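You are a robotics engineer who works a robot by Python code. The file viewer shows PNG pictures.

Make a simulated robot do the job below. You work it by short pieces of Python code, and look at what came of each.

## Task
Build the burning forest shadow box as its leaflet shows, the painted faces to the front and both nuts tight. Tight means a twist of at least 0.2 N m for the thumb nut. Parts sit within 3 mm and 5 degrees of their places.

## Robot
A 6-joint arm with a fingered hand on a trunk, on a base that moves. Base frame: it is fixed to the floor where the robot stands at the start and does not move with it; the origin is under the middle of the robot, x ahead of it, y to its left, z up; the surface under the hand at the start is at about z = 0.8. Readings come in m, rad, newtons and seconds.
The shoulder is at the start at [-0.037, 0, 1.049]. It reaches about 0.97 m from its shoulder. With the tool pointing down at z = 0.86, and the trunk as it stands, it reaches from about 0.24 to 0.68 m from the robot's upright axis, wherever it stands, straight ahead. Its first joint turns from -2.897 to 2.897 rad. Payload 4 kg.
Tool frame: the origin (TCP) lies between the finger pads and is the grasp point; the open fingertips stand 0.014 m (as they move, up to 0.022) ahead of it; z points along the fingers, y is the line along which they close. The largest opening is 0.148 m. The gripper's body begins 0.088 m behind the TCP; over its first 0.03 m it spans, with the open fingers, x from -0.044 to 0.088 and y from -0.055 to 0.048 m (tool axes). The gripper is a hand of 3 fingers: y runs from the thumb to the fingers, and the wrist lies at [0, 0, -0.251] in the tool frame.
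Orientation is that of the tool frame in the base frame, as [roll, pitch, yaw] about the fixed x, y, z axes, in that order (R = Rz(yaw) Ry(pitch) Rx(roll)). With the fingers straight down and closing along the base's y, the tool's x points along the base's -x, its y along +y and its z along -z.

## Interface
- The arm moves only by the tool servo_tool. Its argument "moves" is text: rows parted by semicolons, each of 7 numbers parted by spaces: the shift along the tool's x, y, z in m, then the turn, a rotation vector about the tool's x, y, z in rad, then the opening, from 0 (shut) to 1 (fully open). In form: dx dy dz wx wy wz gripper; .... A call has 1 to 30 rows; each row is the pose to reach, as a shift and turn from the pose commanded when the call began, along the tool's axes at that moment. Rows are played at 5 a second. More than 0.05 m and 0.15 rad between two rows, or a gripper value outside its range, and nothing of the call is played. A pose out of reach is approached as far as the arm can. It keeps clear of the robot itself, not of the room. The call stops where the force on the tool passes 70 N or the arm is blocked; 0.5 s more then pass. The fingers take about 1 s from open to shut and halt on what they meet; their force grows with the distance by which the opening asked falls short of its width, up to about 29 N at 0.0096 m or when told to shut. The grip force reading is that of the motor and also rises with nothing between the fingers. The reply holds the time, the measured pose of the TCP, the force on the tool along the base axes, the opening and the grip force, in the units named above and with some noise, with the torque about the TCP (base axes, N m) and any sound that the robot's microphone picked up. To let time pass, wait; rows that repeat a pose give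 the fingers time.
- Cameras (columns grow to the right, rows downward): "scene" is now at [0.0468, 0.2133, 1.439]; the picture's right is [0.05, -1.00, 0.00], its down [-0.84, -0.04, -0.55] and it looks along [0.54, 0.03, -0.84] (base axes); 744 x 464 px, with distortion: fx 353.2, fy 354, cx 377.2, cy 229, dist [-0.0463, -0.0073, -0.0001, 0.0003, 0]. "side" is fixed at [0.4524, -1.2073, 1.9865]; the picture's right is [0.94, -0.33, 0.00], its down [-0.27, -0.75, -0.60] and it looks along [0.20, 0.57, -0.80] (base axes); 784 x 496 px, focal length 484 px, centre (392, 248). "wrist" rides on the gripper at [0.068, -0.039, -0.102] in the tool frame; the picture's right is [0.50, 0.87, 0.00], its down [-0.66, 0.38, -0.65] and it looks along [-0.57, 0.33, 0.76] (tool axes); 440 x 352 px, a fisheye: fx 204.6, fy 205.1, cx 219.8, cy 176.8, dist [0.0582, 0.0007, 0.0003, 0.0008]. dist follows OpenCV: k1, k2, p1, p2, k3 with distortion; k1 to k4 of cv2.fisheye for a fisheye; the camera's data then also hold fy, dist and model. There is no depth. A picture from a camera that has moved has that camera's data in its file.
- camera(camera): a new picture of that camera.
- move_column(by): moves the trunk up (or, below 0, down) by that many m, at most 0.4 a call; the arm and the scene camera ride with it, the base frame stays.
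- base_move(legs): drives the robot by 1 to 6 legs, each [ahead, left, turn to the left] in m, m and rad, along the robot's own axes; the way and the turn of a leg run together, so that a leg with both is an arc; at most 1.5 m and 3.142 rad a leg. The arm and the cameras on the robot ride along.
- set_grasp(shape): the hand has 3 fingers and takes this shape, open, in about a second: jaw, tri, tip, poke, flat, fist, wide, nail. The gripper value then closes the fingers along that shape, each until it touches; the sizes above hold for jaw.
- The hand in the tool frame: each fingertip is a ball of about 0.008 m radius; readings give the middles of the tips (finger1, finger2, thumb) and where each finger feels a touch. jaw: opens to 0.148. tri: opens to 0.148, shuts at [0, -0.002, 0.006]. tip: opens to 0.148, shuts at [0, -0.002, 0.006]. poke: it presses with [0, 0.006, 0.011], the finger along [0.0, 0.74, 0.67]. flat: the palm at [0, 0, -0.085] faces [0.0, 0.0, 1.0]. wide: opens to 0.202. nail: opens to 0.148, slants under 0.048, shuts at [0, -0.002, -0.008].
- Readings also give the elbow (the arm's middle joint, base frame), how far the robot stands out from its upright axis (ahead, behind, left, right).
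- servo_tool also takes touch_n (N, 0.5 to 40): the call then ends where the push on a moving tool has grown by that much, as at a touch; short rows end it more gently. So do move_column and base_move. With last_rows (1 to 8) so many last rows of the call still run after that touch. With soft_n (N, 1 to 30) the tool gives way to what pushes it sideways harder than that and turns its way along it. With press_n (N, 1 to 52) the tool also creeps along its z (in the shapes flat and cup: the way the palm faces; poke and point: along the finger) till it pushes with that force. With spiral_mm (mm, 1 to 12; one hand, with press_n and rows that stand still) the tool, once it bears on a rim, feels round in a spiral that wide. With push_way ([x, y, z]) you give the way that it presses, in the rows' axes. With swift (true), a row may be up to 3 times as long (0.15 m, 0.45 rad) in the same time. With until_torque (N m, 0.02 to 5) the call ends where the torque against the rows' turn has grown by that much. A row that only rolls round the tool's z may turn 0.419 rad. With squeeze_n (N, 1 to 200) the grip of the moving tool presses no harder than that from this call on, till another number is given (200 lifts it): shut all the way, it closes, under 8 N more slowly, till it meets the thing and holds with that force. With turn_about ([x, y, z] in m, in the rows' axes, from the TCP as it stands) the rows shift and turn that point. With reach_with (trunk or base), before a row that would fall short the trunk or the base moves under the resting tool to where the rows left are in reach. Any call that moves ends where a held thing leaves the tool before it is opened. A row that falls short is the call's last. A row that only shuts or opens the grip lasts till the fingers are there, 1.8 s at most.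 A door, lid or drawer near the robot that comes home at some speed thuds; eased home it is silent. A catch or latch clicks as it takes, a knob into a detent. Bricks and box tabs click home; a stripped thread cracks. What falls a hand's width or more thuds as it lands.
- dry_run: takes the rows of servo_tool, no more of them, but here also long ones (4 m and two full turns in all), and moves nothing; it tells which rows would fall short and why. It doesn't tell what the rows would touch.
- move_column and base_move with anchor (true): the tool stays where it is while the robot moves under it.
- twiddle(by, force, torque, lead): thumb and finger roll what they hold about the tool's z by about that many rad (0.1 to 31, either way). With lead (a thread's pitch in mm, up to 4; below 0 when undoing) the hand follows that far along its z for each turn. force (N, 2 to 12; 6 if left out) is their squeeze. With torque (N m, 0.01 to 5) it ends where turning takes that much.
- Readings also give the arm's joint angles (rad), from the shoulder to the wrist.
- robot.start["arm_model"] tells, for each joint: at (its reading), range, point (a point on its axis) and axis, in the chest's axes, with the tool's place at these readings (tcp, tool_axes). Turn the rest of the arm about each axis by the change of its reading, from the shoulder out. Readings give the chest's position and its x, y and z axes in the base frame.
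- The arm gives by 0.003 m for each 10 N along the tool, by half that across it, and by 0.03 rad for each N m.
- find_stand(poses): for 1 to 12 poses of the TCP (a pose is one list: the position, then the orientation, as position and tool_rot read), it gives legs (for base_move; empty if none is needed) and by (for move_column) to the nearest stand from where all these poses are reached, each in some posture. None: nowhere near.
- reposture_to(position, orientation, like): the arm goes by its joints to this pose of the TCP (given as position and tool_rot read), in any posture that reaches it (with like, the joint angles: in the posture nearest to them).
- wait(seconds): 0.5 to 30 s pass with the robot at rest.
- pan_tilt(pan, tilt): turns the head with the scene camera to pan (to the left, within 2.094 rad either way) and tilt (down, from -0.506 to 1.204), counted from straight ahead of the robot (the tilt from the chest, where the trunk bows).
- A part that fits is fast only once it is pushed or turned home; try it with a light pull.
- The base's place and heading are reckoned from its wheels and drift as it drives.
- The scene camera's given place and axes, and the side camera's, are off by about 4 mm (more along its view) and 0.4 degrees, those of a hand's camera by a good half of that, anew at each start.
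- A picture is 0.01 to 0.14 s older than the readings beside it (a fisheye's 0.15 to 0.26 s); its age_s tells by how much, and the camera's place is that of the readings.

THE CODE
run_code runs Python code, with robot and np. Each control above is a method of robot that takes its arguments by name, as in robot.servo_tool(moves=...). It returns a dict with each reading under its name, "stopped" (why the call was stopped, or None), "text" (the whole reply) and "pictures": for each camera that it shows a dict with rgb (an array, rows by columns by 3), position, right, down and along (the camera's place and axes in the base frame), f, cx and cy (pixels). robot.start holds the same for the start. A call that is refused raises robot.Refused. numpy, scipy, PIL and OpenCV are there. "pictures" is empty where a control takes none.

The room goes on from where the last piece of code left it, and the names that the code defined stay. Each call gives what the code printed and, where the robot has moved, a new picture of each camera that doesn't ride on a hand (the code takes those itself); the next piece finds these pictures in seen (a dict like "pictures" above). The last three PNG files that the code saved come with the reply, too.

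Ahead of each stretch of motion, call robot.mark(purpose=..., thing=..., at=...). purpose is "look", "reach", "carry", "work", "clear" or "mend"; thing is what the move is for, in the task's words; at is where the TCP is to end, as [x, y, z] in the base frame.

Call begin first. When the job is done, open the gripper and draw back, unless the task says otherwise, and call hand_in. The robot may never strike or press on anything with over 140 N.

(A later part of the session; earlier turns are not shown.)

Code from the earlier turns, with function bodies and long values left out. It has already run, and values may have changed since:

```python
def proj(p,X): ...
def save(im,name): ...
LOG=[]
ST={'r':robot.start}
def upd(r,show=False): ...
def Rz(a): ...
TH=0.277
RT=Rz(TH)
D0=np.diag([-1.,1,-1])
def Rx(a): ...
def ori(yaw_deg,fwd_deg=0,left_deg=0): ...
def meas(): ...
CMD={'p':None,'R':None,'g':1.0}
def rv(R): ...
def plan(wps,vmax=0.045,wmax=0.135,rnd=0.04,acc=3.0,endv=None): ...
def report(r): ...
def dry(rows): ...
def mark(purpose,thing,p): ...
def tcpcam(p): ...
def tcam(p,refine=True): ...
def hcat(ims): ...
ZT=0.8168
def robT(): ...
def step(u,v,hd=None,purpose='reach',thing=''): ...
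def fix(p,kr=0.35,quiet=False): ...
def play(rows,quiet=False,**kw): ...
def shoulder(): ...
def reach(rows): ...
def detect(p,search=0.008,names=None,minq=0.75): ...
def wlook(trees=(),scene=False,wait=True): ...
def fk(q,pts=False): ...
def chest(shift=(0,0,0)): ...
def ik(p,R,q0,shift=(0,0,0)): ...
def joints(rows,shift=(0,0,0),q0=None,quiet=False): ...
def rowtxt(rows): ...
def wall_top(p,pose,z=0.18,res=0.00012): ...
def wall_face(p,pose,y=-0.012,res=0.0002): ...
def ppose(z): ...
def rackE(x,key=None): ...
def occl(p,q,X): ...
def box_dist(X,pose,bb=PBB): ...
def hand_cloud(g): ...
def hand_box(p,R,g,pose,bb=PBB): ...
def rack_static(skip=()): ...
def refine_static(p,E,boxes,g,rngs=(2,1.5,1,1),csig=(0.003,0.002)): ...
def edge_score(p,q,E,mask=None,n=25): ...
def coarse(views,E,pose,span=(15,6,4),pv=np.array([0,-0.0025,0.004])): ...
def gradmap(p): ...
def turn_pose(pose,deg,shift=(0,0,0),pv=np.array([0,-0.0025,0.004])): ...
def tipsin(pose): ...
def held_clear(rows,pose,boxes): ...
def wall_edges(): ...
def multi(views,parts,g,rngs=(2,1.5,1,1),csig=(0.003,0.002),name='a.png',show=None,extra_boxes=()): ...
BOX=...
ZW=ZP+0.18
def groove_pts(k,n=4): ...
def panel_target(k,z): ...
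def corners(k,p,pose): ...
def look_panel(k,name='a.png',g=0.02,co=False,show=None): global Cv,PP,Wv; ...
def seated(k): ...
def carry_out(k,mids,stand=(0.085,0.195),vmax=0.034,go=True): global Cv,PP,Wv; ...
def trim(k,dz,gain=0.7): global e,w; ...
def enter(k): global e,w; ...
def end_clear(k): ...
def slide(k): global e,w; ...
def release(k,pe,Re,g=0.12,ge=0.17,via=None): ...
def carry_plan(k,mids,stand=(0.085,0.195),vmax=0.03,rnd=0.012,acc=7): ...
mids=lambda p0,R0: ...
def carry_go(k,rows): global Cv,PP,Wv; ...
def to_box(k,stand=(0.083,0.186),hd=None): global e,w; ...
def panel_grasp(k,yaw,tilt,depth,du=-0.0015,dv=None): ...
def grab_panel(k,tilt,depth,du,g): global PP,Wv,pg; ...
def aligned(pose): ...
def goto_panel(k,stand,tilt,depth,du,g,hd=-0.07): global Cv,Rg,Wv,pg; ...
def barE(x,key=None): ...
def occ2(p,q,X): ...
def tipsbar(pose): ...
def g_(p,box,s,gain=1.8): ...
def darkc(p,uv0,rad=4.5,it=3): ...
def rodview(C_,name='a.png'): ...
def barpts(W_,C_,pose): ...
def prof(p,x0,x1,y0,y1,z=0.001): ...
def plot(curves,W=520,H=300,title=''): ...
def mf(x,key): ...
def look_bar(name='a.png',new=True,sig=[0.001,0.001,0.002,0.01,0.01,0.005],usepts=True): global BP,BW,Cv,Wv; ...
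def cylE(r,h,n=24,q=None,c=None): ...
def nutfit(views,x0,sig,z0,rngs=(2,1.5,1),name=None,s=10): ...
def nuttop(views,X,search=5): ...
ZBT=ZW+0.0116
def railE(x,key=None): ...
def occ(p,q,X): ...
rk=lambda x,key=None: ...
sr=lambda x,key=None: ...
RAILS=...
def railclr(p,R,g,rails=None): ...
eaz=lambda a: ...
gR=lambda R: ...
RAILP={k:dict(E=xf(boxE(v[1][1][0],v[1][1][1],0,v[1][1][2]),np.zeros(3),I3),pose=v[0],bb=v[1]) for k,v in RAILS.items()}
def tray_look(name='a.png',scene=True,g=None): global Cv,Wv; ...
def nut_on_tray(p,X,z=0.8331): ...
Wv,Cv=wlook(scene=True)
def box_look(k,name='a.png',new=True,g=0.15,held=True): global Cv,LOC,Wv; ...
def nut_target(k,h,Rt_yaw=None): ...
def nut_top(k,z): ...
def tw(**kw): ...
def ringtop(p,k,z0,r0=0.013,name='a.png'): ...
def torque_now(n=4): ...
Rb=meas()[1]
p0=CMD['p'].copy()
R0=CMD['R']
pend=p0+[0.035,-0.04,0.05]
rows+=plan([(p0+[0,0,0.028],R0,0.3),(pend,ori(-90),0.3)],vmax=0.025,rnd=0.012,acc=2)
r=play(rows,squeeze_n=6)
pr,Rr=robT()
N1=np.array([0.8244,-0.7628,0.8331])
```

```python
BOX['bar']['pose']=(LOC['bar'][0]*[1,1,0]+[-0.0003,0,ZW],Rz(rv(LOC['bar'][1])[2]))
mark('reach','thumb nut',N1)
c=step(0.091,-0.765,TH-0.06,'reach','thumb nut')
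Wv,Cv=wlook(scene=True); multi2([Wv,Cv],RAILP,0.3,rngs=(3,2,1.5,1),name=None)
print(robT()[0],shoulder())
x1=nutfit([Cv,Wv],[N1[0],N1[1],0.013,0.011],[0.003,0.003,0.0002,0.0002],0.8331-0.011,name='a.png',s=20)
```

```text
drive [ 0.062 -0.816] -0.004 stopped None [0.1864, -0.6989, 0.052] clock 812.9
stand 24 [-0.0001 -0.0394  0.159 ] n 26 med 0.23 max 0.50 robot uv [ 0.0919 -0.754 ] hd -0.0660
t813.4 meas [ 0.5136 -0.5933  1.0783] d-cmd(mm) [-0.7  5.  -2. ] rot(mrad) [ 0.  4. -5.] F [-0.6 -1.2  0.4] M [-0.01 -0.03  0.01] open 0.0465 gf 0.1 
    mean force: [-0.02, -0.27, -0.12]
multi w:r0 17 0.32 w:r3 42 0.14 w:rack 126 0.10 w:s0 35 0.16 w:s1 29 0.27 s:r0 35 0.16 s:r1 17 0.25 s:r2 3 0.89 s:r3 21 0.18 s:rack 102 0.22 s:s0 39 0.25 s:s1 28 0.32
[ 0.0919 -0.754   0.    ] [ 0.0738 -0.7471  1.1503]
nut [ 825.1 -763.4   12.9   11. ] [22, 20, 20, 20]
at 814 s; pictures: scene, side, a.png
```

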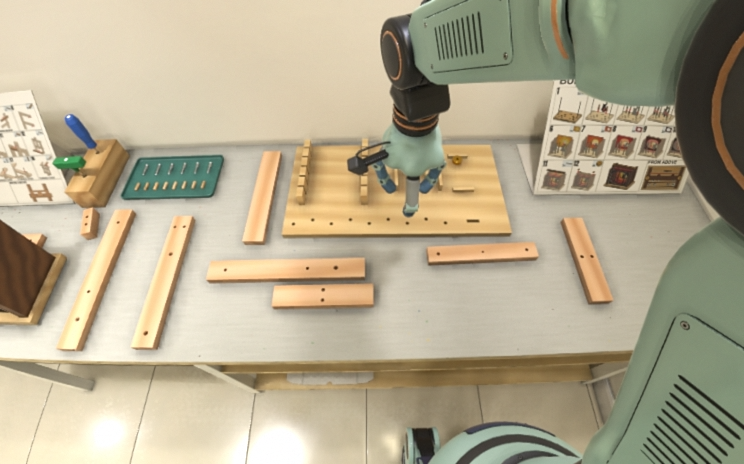

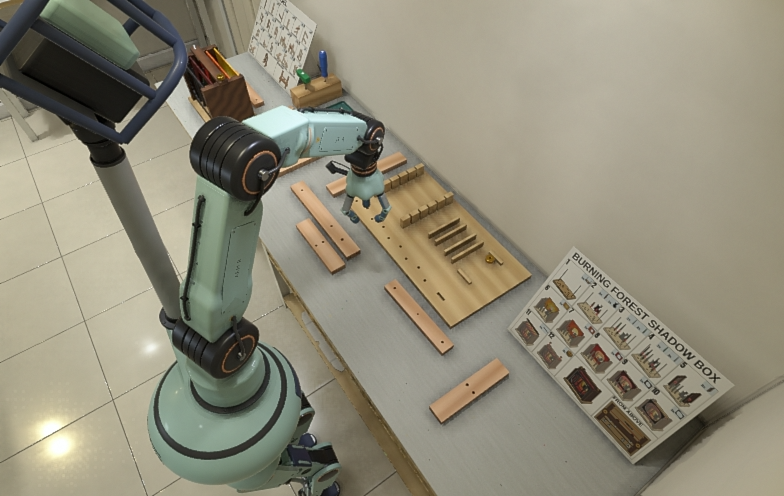

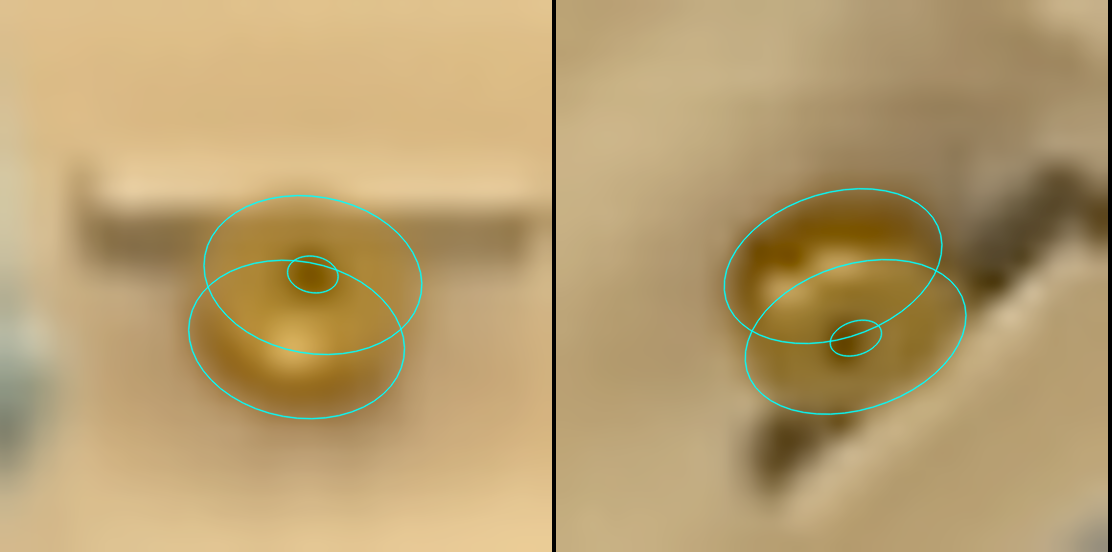

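```python
N1=np.array([0.825,-0.7632,0.8331])
fix(Wv,kr=0.5)
def n1pose(phi,dl,zf=0.0138,R0=0.029):
    R=ori(-90.8,phi); c=N1+[-dl,0,0]; c[2]=ZT+zf; return c-R[:,2]*0.006-[0,0,R[2,1]*0.5*R0],R,gR(R0)
for phi in(4,5,6,7,8):
    P=n1pose(phi,0.010); ok,Qs=joints(plan([P]),quiet=True); d=np.linalg.norm(P[0]-P[1][:,2]*0.2507-shoulder())
    print(phi,P[0],'%.4f'%d,ok,Qs[-1].round(2),{k:round(float(v)*1e3,1) for k,v in railclr(*P,{k:RAILS[k] for k in('s1','r3')}).items()},dry([P])[:150])
```

```text
cam-cmd [ 0.3  8.6 -2.5] [ 0.   2.7 -5.8] tcp [ 0.5147 -0.5898  1.0778]
4 [ 0.8146 -0.7632  0.8356] 0.7264 False [-0.04  1.46  0.    0.21 -0.    1.3  -0.01] {'s1': 1.8, 'r3': 6.7, 'tray': 1.6} every row is in reach
5 [ 0.8145 -0.7632  0.8353] 0.7220 True [-0.04  1.39  0.    0.36 -0.    1.21 -0.01] {'s1': 1.9, 'r3': 6.8, 'tray': 0.8} every row is in reach
6 [ 0.8144 -0.7632  0.8351] 0.7176 True [-0.04  1.33  0.    0.48 -0.    1.13 -0.01] {'s1': 1.9, 'r3': 6.8, 'tray': 0.1} every row is in reach
7 [ 0.8143 -0.7632  0.8348] 0.7133 True [-0.04  1.29  0.    0.56 -0.    1.07 -0.01] {'s1': 2.0, 'r3': 6.9, 'tray': -0.7} every row is in reach
8 [ 0.8142 -0.7632  0.8345] 0.7089 True [-0.04  1.27  0.    0.62 -0.    1.01 -0.01] {'s1': 2.0, 'r3': 7.0, 'tray': -1.4} every row is in reach
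at 814 s; pictures: scene, side
```

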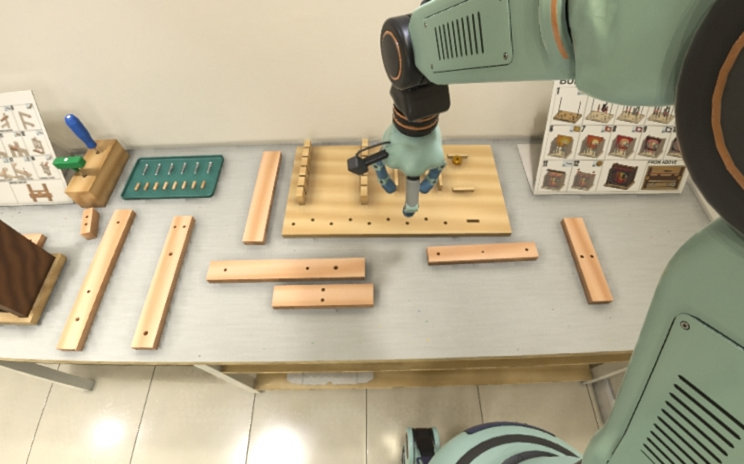

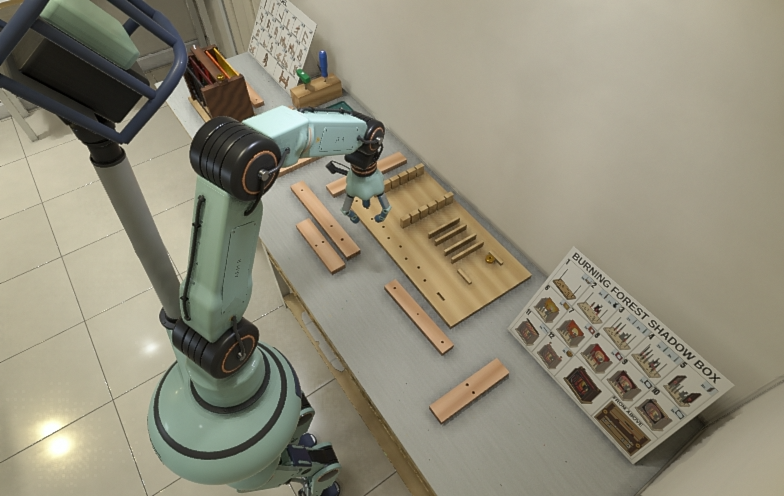

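```python
FO=np.array([-0.0017,0.0018,0])
pg,Rg,gg=n1pose(6,0.010); pg=pg-Rg@FO
ph=pg+[0,0,0.025]
rows=plan([(pg+[-0.04,0.01,0.085],Rg,gg),(ph,Rg,gg)],vmax=0.045,rnd=0.05); reach(rows); ok,Qs=joints(rows); print(ok,dry(rows),min(min(railclr(*r_).values()) for r_ in rows))
mark('reach','thumb nut',pg)
r=play(rows)
def tray_look2(name='a.png'):
    tp=tray_look(name); a,Rt=tcpcam(Wv); tp=tp+Rt@FO; return tp
tp=tray_look2(); Nn=nut_on_tray(Wv,N1); x1=nutfit([Wv],[N1[0],N1[1],0.013,0.011],[0.002,0.002,0.0003,0.0003],0.8331-0.011,name='b.png',s=30); print(Nn,((tp-Nn)*1e3).round(1))
```

```text
reach 0.505..0.714 rows 12
joints end [-0.04  1.26  0.    0.54 -0.    1.13 -0.01] margins [2.46 0.8  0.51 2.81 0.88 2.62] err 0.0000 max step 0.20
True every row is in reach 0.01988494357679418
t816.8 meas [ 0.8113 -0.7635  0.8588] d-cmd(mm) [-1.3 -2.  -1.1] rot(mrad) [ 4.  2. -2.] F [-1.1 -0.5  0.4] M [ 0.01 -0.01 -0.01] open 0.0425 gf 0.1 
    joints allow a turn about the tool's z of: [2.967, -2.967]
multi w:r1 57 0.11 w:r2 247 0.38 w:r3 396 0.43 w:s0 158 0.16 w:s1 62 0.23 s:r0 74 0.22 s:r1 55 0.15 s:r2 56 0.14 s:r3 61 0.15 s:rack 124 0.21 s:s0 35 0.14 s:s1 14 0.74
cam-cmd [-0.4 -1.1 -3.7] [9.5 8.3 1.6]
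tips [[0.8276, -0.7381, 0.8527], [0.826, -0.789, 0.8517], [0.7839, -0.762, 0.8477]] above tray [35.9 34.9 30.9]
nut [ 824.6 -762.7   12.9   11. ] [24, 19]
[ 0.8244 -0.7625  0.8331] [[  5.   22.7  19.8]
 [  3.5 -28.2  18.7]
 [-38.7  -1.2  14.8]]
at 817 s; pictures: scene, side, a.png, b.png
```

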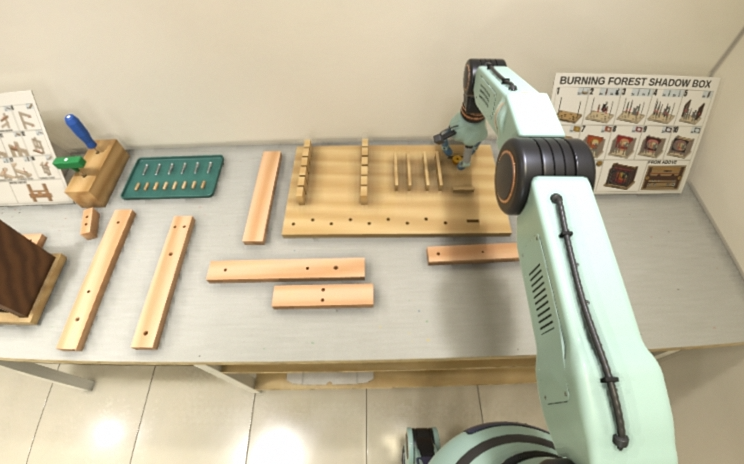

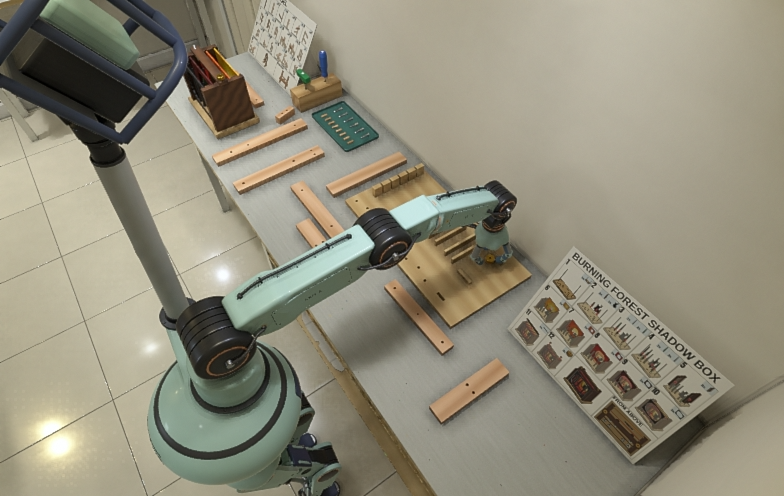

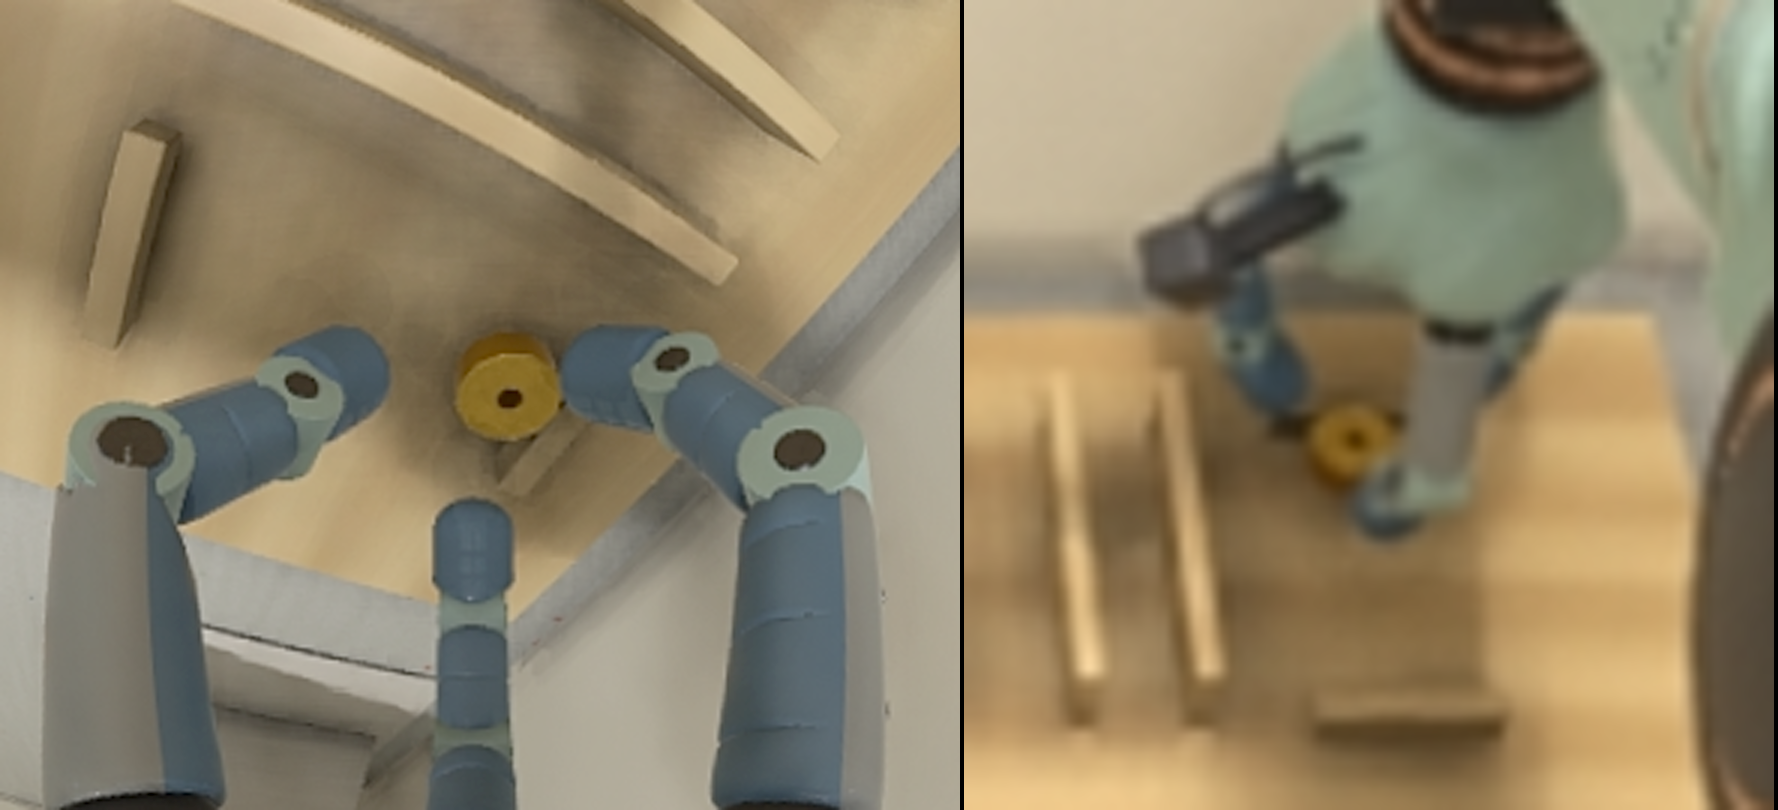

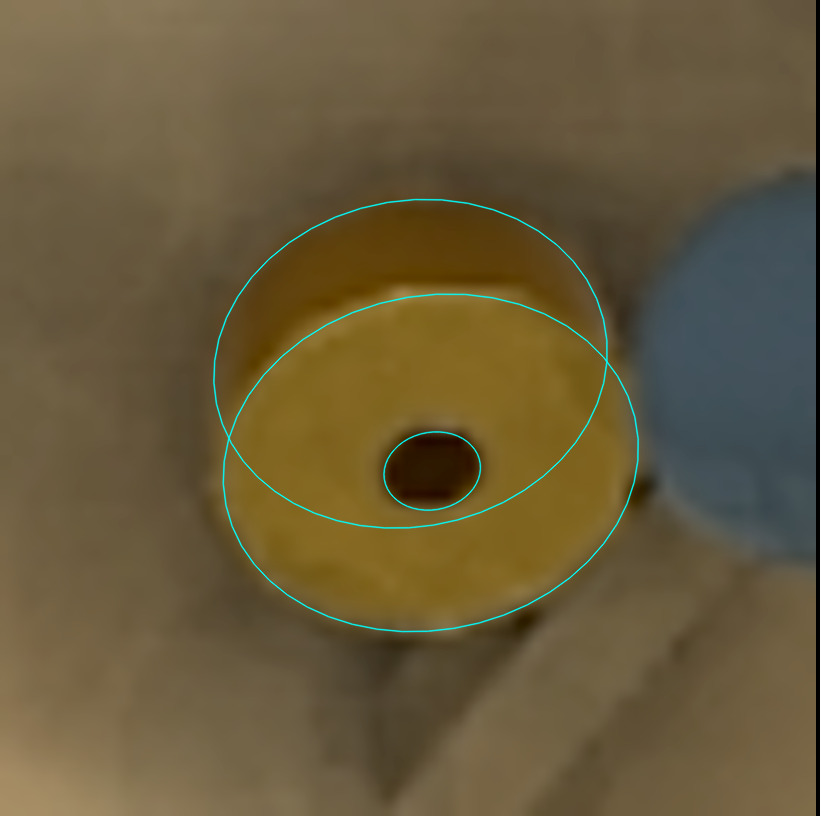

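```python
N1=np.array([0.8245,-0.7626,0.8331])
p0=CMD['p'].copy(); R0=Rx(-0.006)@CMD['R']; c=np.array([-0.0004,0.0024,0])
rows=[(p0+c*min(1,z/0.006)-[0,0,z],R0,CMD['g']) for z in (0.003,0.008,0.013,0.017,0.0195)]
print(dry(rows))
r=play(rows,touch_n=3.5)
tp=tray_look2(); Nn=nut_on_tray(Wv,N1); print(Nn,((tp-Nn)*1e3).round(1)); report(ST['r'])
```

```text
every row is in reach
t818.7 meas [ 0.8112 -0.763   0.8399] d-cmd(mm) [-1.  -4.  -0.5] rot(mrad) [ 1.  3. -2.] F [0.7 0.4 0. ] M [-0.02 -0.   -0.01] open 0.0425 gf 0.2 
    joints allow a turn about the tool's z of: [2.967, -2.967]
multi w:r1 65 0.27 w:r2 296 0.30 w:r3 442 0.37 w:s0 178 0.17 w:s1 36 0.49 s:r0 73 0.19 s:r1 53 0.14 s:r2 56 0.11 s:r3 54 0.18 s:rack 122 0.22 s:s0 36 0.19 s:s1 10 0.77
cam-cmd [-0.9 -1.8 -1.7] [-0.1  6.   2.4]
tips [[0.8268, -0.7365, 0.8348], [0.8252, -0.7874, 0.8345], [0.7831, -0.7605, 0.8301]] above tray [18.  17.7 13.3]
[ 0.825  -0.7629  0.8331] [[  3.6  24.7   1.9]
 [  2.  -26.2   1.6]
 [-40.2   0.7  -2.8]]
t819.2 meas [ 0.8112 -0.7629  0.8401] d-cmd(mm) [-1.  -3.9 -0.3] rot(mrad) [ 1.  3. -2.] F [ 0.1 -0.7 -0.4] M [ 0.02 -0.03 -0.02] open 0.0425 gf 0.0 
    mean force: [0.24, 0.35, 0.31]
at 819 s; pictures: scene, side, a.png
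```

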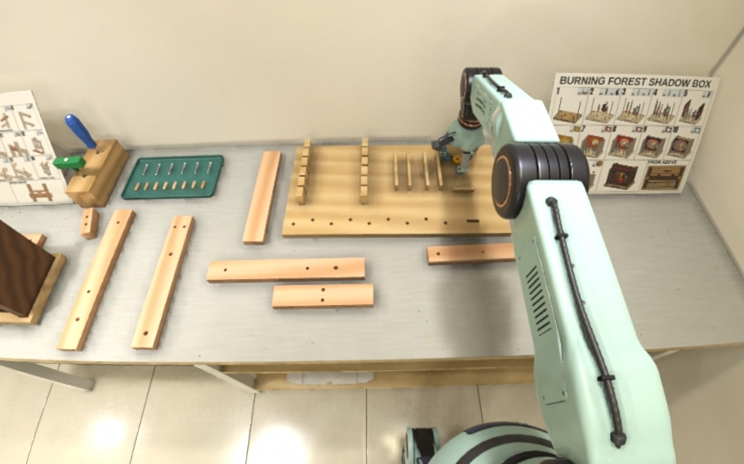

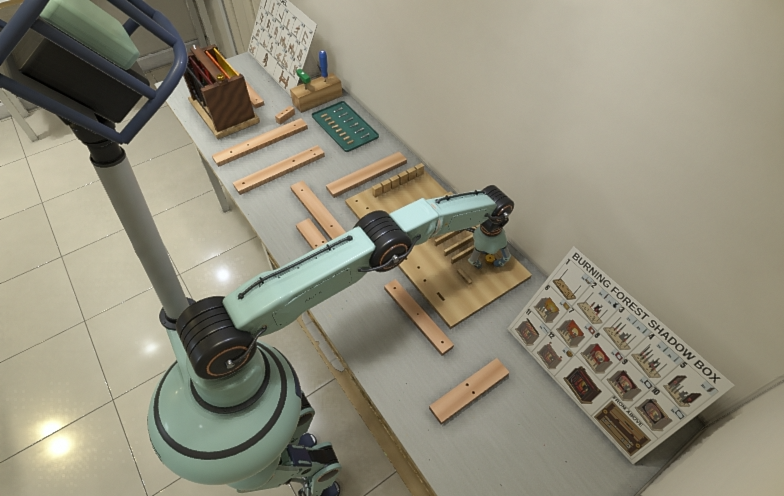

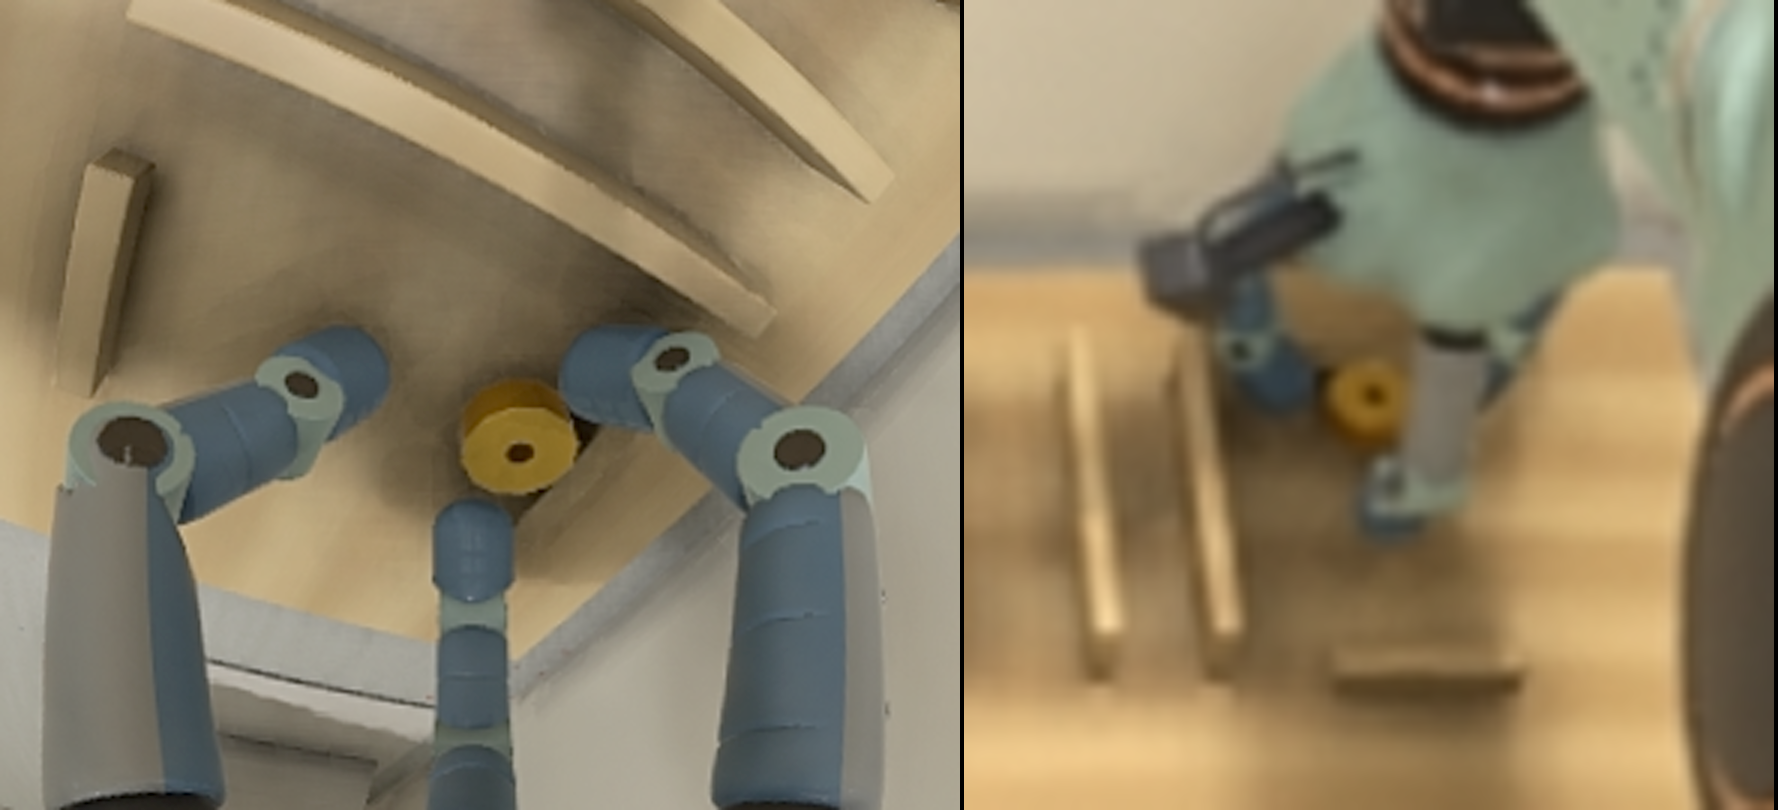

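```python
p0=CMD['p'].copy(); R0=CMD['R']; c=np.array([0.0018,0.0006,-0.0042])
rows=[(p0+c*t,R0,CMD['g']) for t in (0.5,0.85,1.0)]
print(dry(rows+[(p0+c+[0.002,0,0],R0,0)]))
r=play(rows,touch_n=3.5)
tp=tray_look2(); Nn=nut_on_tray(Wv,N1); print(Nn,((tp-Nn)*1e3).round(1)); report(ST['r'])
hf=tp[:2,2].mean()-ZT; du=(tp[:2,0].mean()-Nn[0]); dv=(tp[:2,1].mean()-Nn[1]); print(hf,du,dv)
if hf<0.0146 and 0.003<du<0.0075 and abs(dv)<0.0015:
    r=play([(CMD['p']+[min(0.002,0.0075-du),-dv*0.6,0],CMD['R'],0)],squeeze_n=6); tp=tray_look2('b.png'); Nn=nut_on_tray(Wv,Nn); print(Nn,((tp-Nn)*1e3).round(1)); report(ST['r']); print(ST['r']['fingertips'])
```

```text
every row is in reach
t820.0 meas [ 0.8108 -0.7619  0.8366] d-cmd(mm) [-3.3 -3.4  0.4] rot(mrad) [ 1.  3. -2.] F [ 0.1 -0.8  0. ] M [ 0.04 -0.    0.01] open 0.0425 gf 0.1 
    joints allow a turn about the tool's z of: [2.967, -2.967]
multi w:r1 61 0.19 w:r2 304 0.28 w:r3 446 0.36 w:s0 173 0.21 w:s1 32 0.69 s:r0 74 0.22 s:r1 56 0.16 s:r2 56 0.12 s:r3 51 0.20 s:rack 125 0.24 s:s0 30 0.13 s:s1 12 0.75
cam-cmd [-1.7 -1.4 -1.3] [-1.2  3.8  2.8]
tips [[0.8277, -0.7355, 0.831], [0.8262, -0.7864, 0.8308], [0.784, -0.7595, 0.8263]] above tray [14.2 14.   9.5]
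[ 0.8252 -0.763   0.8331] [[  4.3  25.8  -1.9]
 [  2.8 -25.1  -2.1]
 [-39.4   1.8  -6.6]]
t820.5 meas [ 0.8108 -0.7619  0.8366] d-cmd(mm) [-3.3 -3.4  0.4] rot(mrad) [ 1.  3. -2.] F [-0.4 -0.2 -0.2] M [-0.02  0.01 -0.03] open 0.0425 gf 0.1 
    mean force: [-0.21, -0.05, 0.02]
0.01432929263704652 0.00357414955601687 0.0003778564685129604
t821.2 meas [ 0.8134 -0.7624  0.8367] d-cmd(mm) [-2.6 -3.7  0.5] rot(mrad) [ 1.  3. -2.] F [-0.3 -0.1 -0.2] M [-0.02  0.03 -0.02] open 0.0287 gf 0.1 
    joints allow a turn about the tool's z of: [2.967, -2.967]
multi w:r1 51 0.21 w:r2 300 0.28 w:r3 480 0.34 w:s0 176 0.21 w:s1 17 0.59 s:r0 74 0.20 s:r1 56 0.16 s:r2 57 0.13 s:r3 51 0.17 s:rack 128 0.22 s:s0 36 0.22 s:s1 2 0.89
cam-cmd [-1.8 -1.3 -1.3] [-0.6  3.2  2. ]
tips [[0.8258, -0.7411, 0.8301], [0.8269, -0.7804, 0.8302], [0.8038, -0.7602, 0.8286]] above tray [13.3 13.4 11.8]
[ 0.8245 -0.7624  0.8331] [[  3.1  19.6  -2.8]
 [  4.2 -19.7  -2.7]
 [-18.9   0.5  -4.4]]
t821.9 meas [ 0.8134 -0.7624  0.8368] d-cmd(mm) [-2.6 -3.7  0.6] rot(mrad) [ 1.  3. -2.] F [-0.3 -0.2  0.7] M [-0.05  0.03 -0.01] open 0.017 gf 0.1 
    mean force: [0.25, -0.3, 0.4]
    touch: [[0.0124, 0.0104, 0.0062], [-0.0134, 0.011, 0.0065], -]
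[[0.0191, 0.0109, 0.0058], [-0.0202, 0.0124, 0.006], [-0.0003, -0.011, 0.0052]]
at 822 s; pictures: scene, side, a.png, b.png
```

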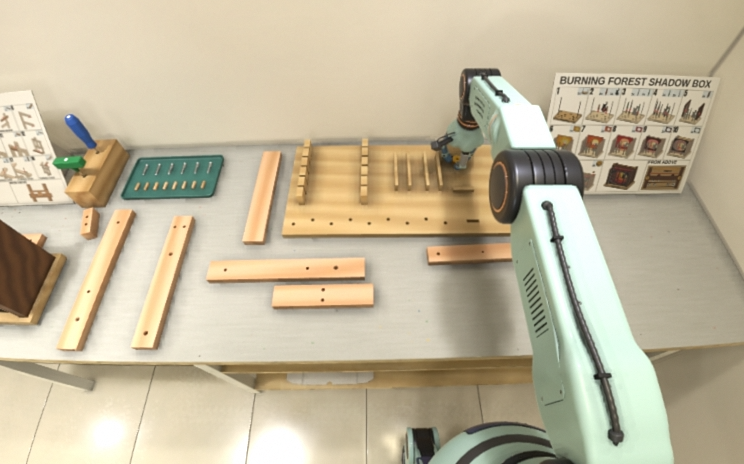

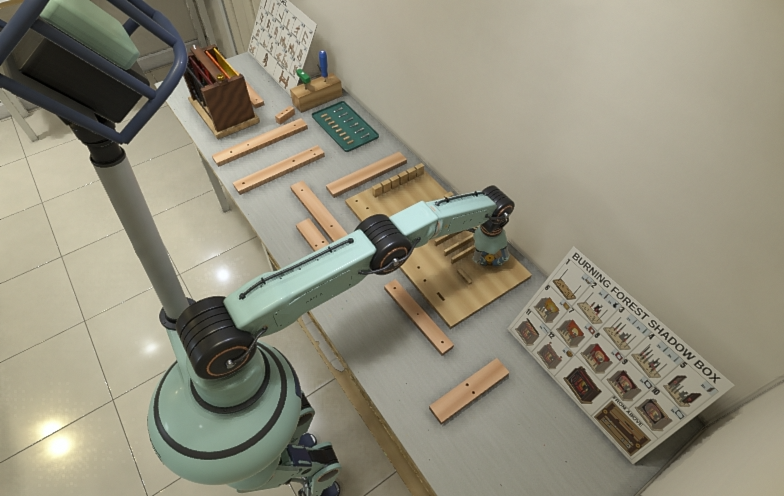

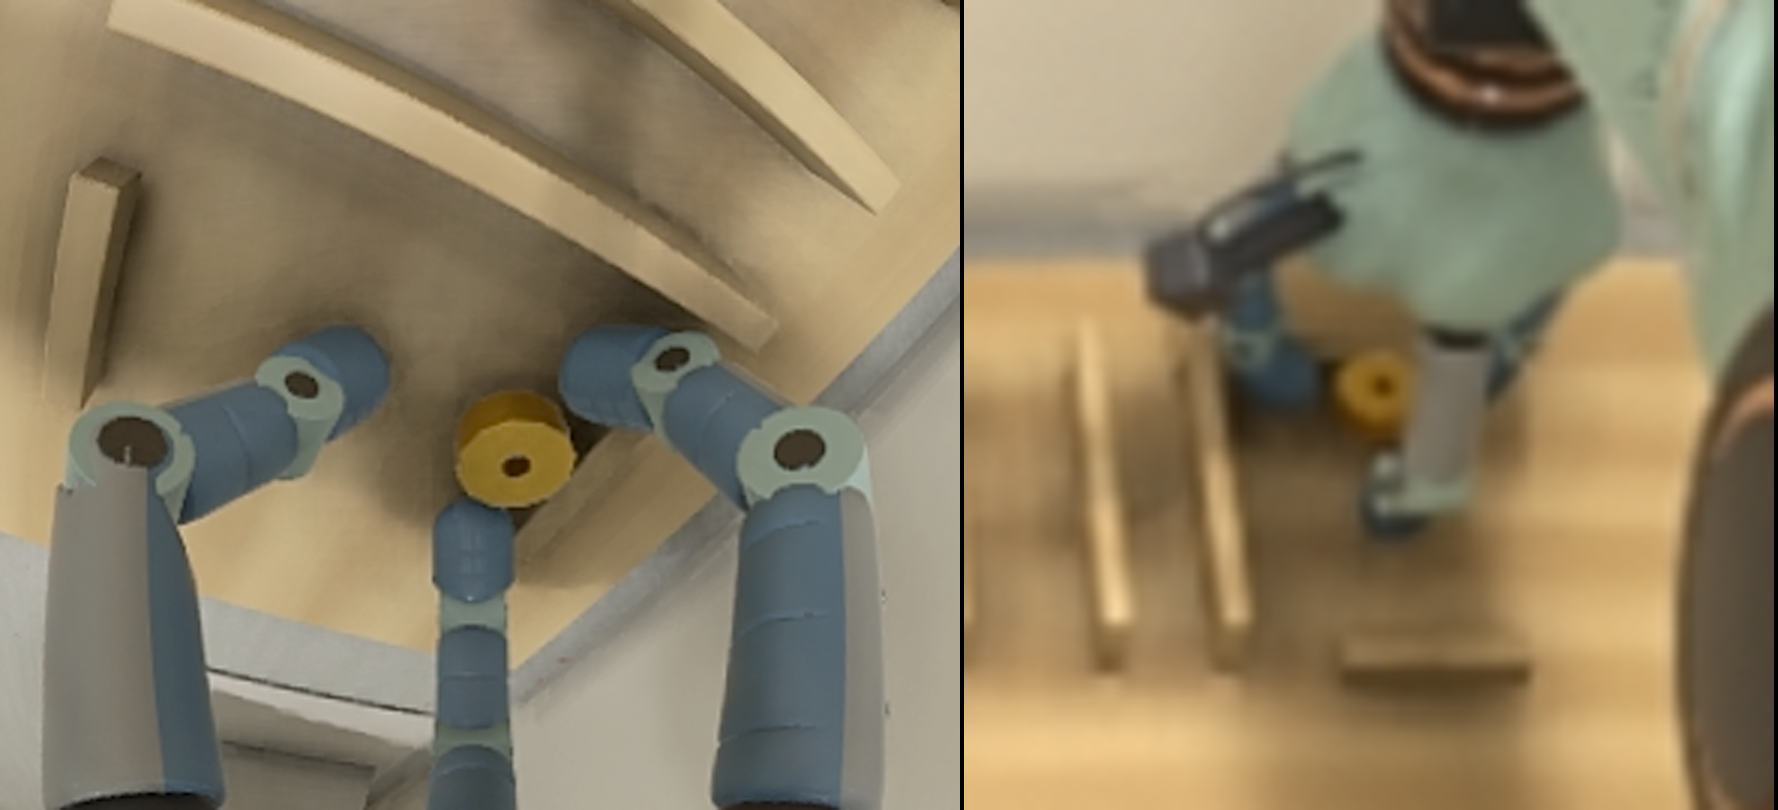

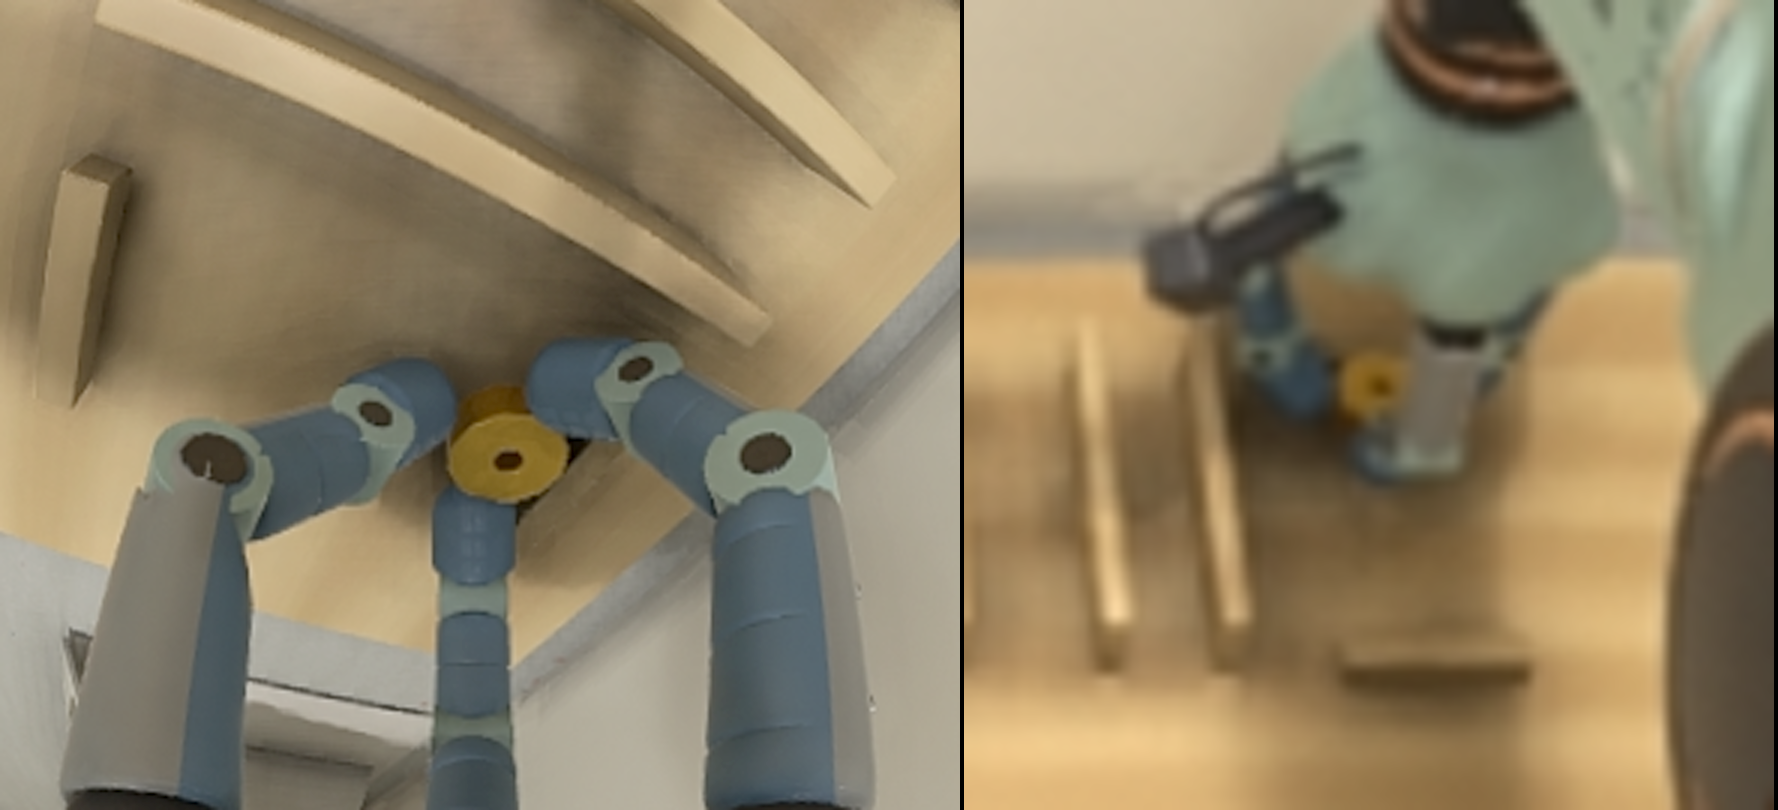

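```python
tp=tray_look2('b.png'); Nn=nut_on_tray(Wv,Nn); print(Nn,((tp-Nn)*1e3).round(1)); report(ST['r']); print(ST['r']['fingertips'])
```

```text
multi w:r1 53 0.20 w:r2 295 0.30 w:r3 475 0.36 w:s0 176 0.24 w:s1 8 0.50 s:r0 73 0.19 s:r1 51 0.12 s:r2 56 0.12 s:r3 55 0.18 s:rack 124 0.24 s:s0 33 0.14 s:s1 1 0.65
cam-cmd [-1.8 -1.2 -1.3] [-1.   3.3  2.3]
tips [[0.8245, -0.7416, 0.8304], [0.8248, -0.7788, 0.8314], [0.8072, -0.7608, 0.8285]] above tray [13.6 14.6 11.7]
[ 0.8263 -0.7622  0.8331] [[  0.   18.9  -2.5]
 [  0.3 -18.3  -1.5]
 [-17.3  -0.3  -4.4]]
t822.5 meas [ 0.8134 -0.7623  0.8367] d-cmd(mm) [-2.6 -3.6  0.5] rot(mrad) [ 1.  3. -2.] F [-0.1 -0.9 -0.3] M [-0.05 -0.03  0.01] open 0.0167 gf 6.6 
    mean force: [0.12, -0.12, -0.13]
    touch: [[0.0119, 0.0093, 0.0046], [-0.0143, 0.0101, 0.0052], [0.0003, -0.0022, 0.0055]]
[[0.0185, 0.0096, 0.0053], [-0.0187, 0.0104, 0.0046], [-0.0009, -0.0076, 0.0056]]
at 822 s; pictures: scene, side, b.png
```

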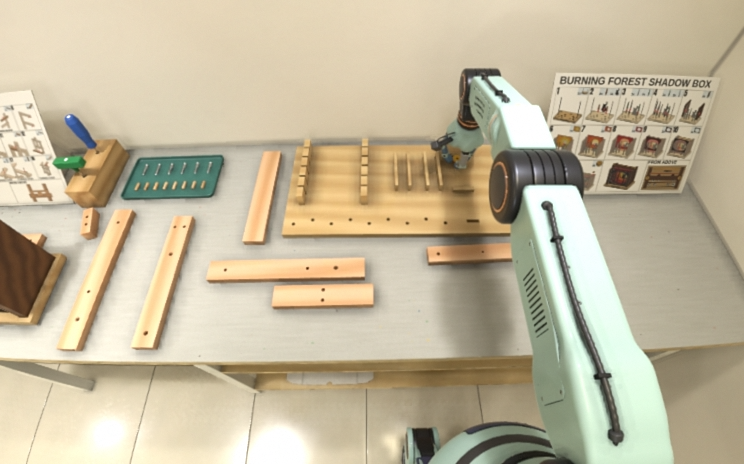

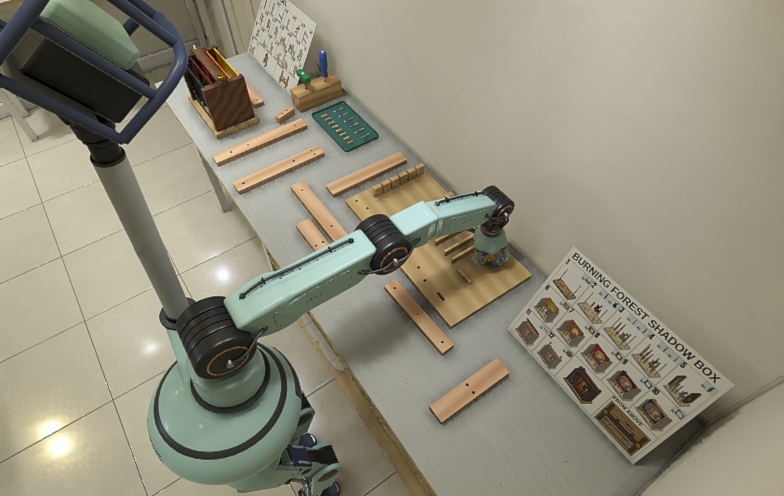

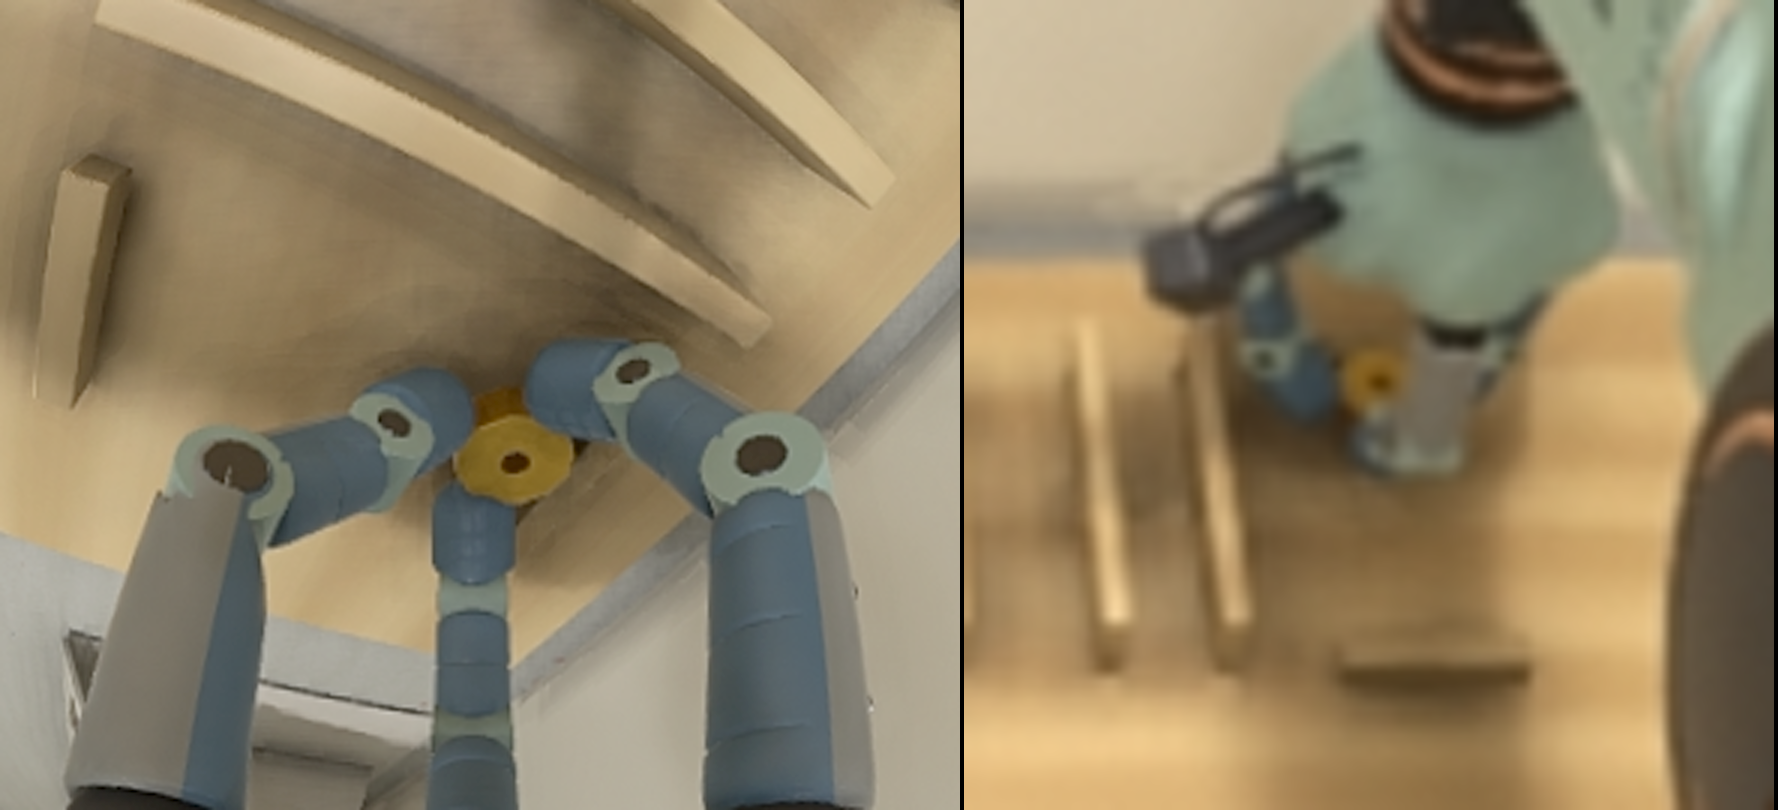

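```python
a,Rt=tcpcam(Wv); Wg1=Wv; NP=((Nn-a)@Rt,Rt.T); uvN=darkc(Wv,proj(tcam(Wv),Nn),7); print(NP[0]*1e3,uvN)
p0=CMD['p'].copy(); R0=CMD['R']
mark('carry','thumb nut',p0+[-0.02,0,0.02])
rows=[(p0+[-x,0,z],R0,0) for x,z in((0.001,0.003),(0.004,0.008),(0.011,0.014),(0.018,0.018))]
r=play(rows)
Wv,Cv=wlook(scene=True); print(darkc(Wv,uvN,7),ST['r']['fingertips']); report(ST['r'])
W2=wlook(); print(darkc(W2,uvN,7),ST['r']['fingertips']); report(ST['r'])
save(hcat([g_(Wg1,(180,120,280,220),8,1.4),g_(W2,(180,120,280,220),8,1.4)]),'a.png')
```

```text
[-2.1453 11.8258  2.9452] [231.3124 173.9447]
t823.7 meas [ 0.7965 -0.7608  0.8537] d-cmd(mm) [-1.5 -2.1 -0.5] rot(mrad) [-1.  2. -1.] F [ 0.4 -1.1 -0.6] M [-0.01 -0.04 -0.02] open 0.0162 gf 6.2 
    touch: [[0.0122, 0.0086, 0.0054], [-0.0126, 0.0106, 0.0063], [0.0002, -0.0022, 0.0048]]
    joints allow a turn about the tool's z of: [2.967, -2.967]
[231.1838 174.4089] [[0.0175, 0.0102, 0.005], [-0.0192, 0.0103, 0.0059], [-0.0009, -0.0076, 0.0056]]
t824.2 meas [ 0.7968 -0.7608  0.8535] d-cmd(mm) [-1.2 -2.1 -0.7] rot(mrad) [-1.  4. -1.] F [ 0.6 -1.   0.8] M [ 0.01 -0.    0.01] open 0.0164 gf 6.1 
    mean force: [0.14, -0.2, -0.63]
    touch: [[0.0128, 0.0099, 0.0053], [-0.0132, 0.0104, 0.0062], [-0.0004, -0.0023, 0.0054]]
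[231.2614 174.5935] [[0.0175, 0.0102, 0.005], [-0.0192, 0.0103, 0.0059], [-0.0009, -0.0076, 0.0056]]
t824.7 meas [ 0.7968 -0.7608  0.8534] d-cmd(mm) [-1.2 -2.1 -0.8] rot(mrad) [-1.  4. -1.] F [ 0.5  0.6 -0.4] M [-0.01  0.   -0.01] open 0.0161 gf 6.3 
    mean force: [-0.08, -0.08, -0.33]
    touch: [[0.0117, 0.0093, 0.005], [-0.0128, 0.0103, 0.0063], [-0.0005, -0.0024, 0.0066]]
at 825 s; pictures: scene, side, a.png
```

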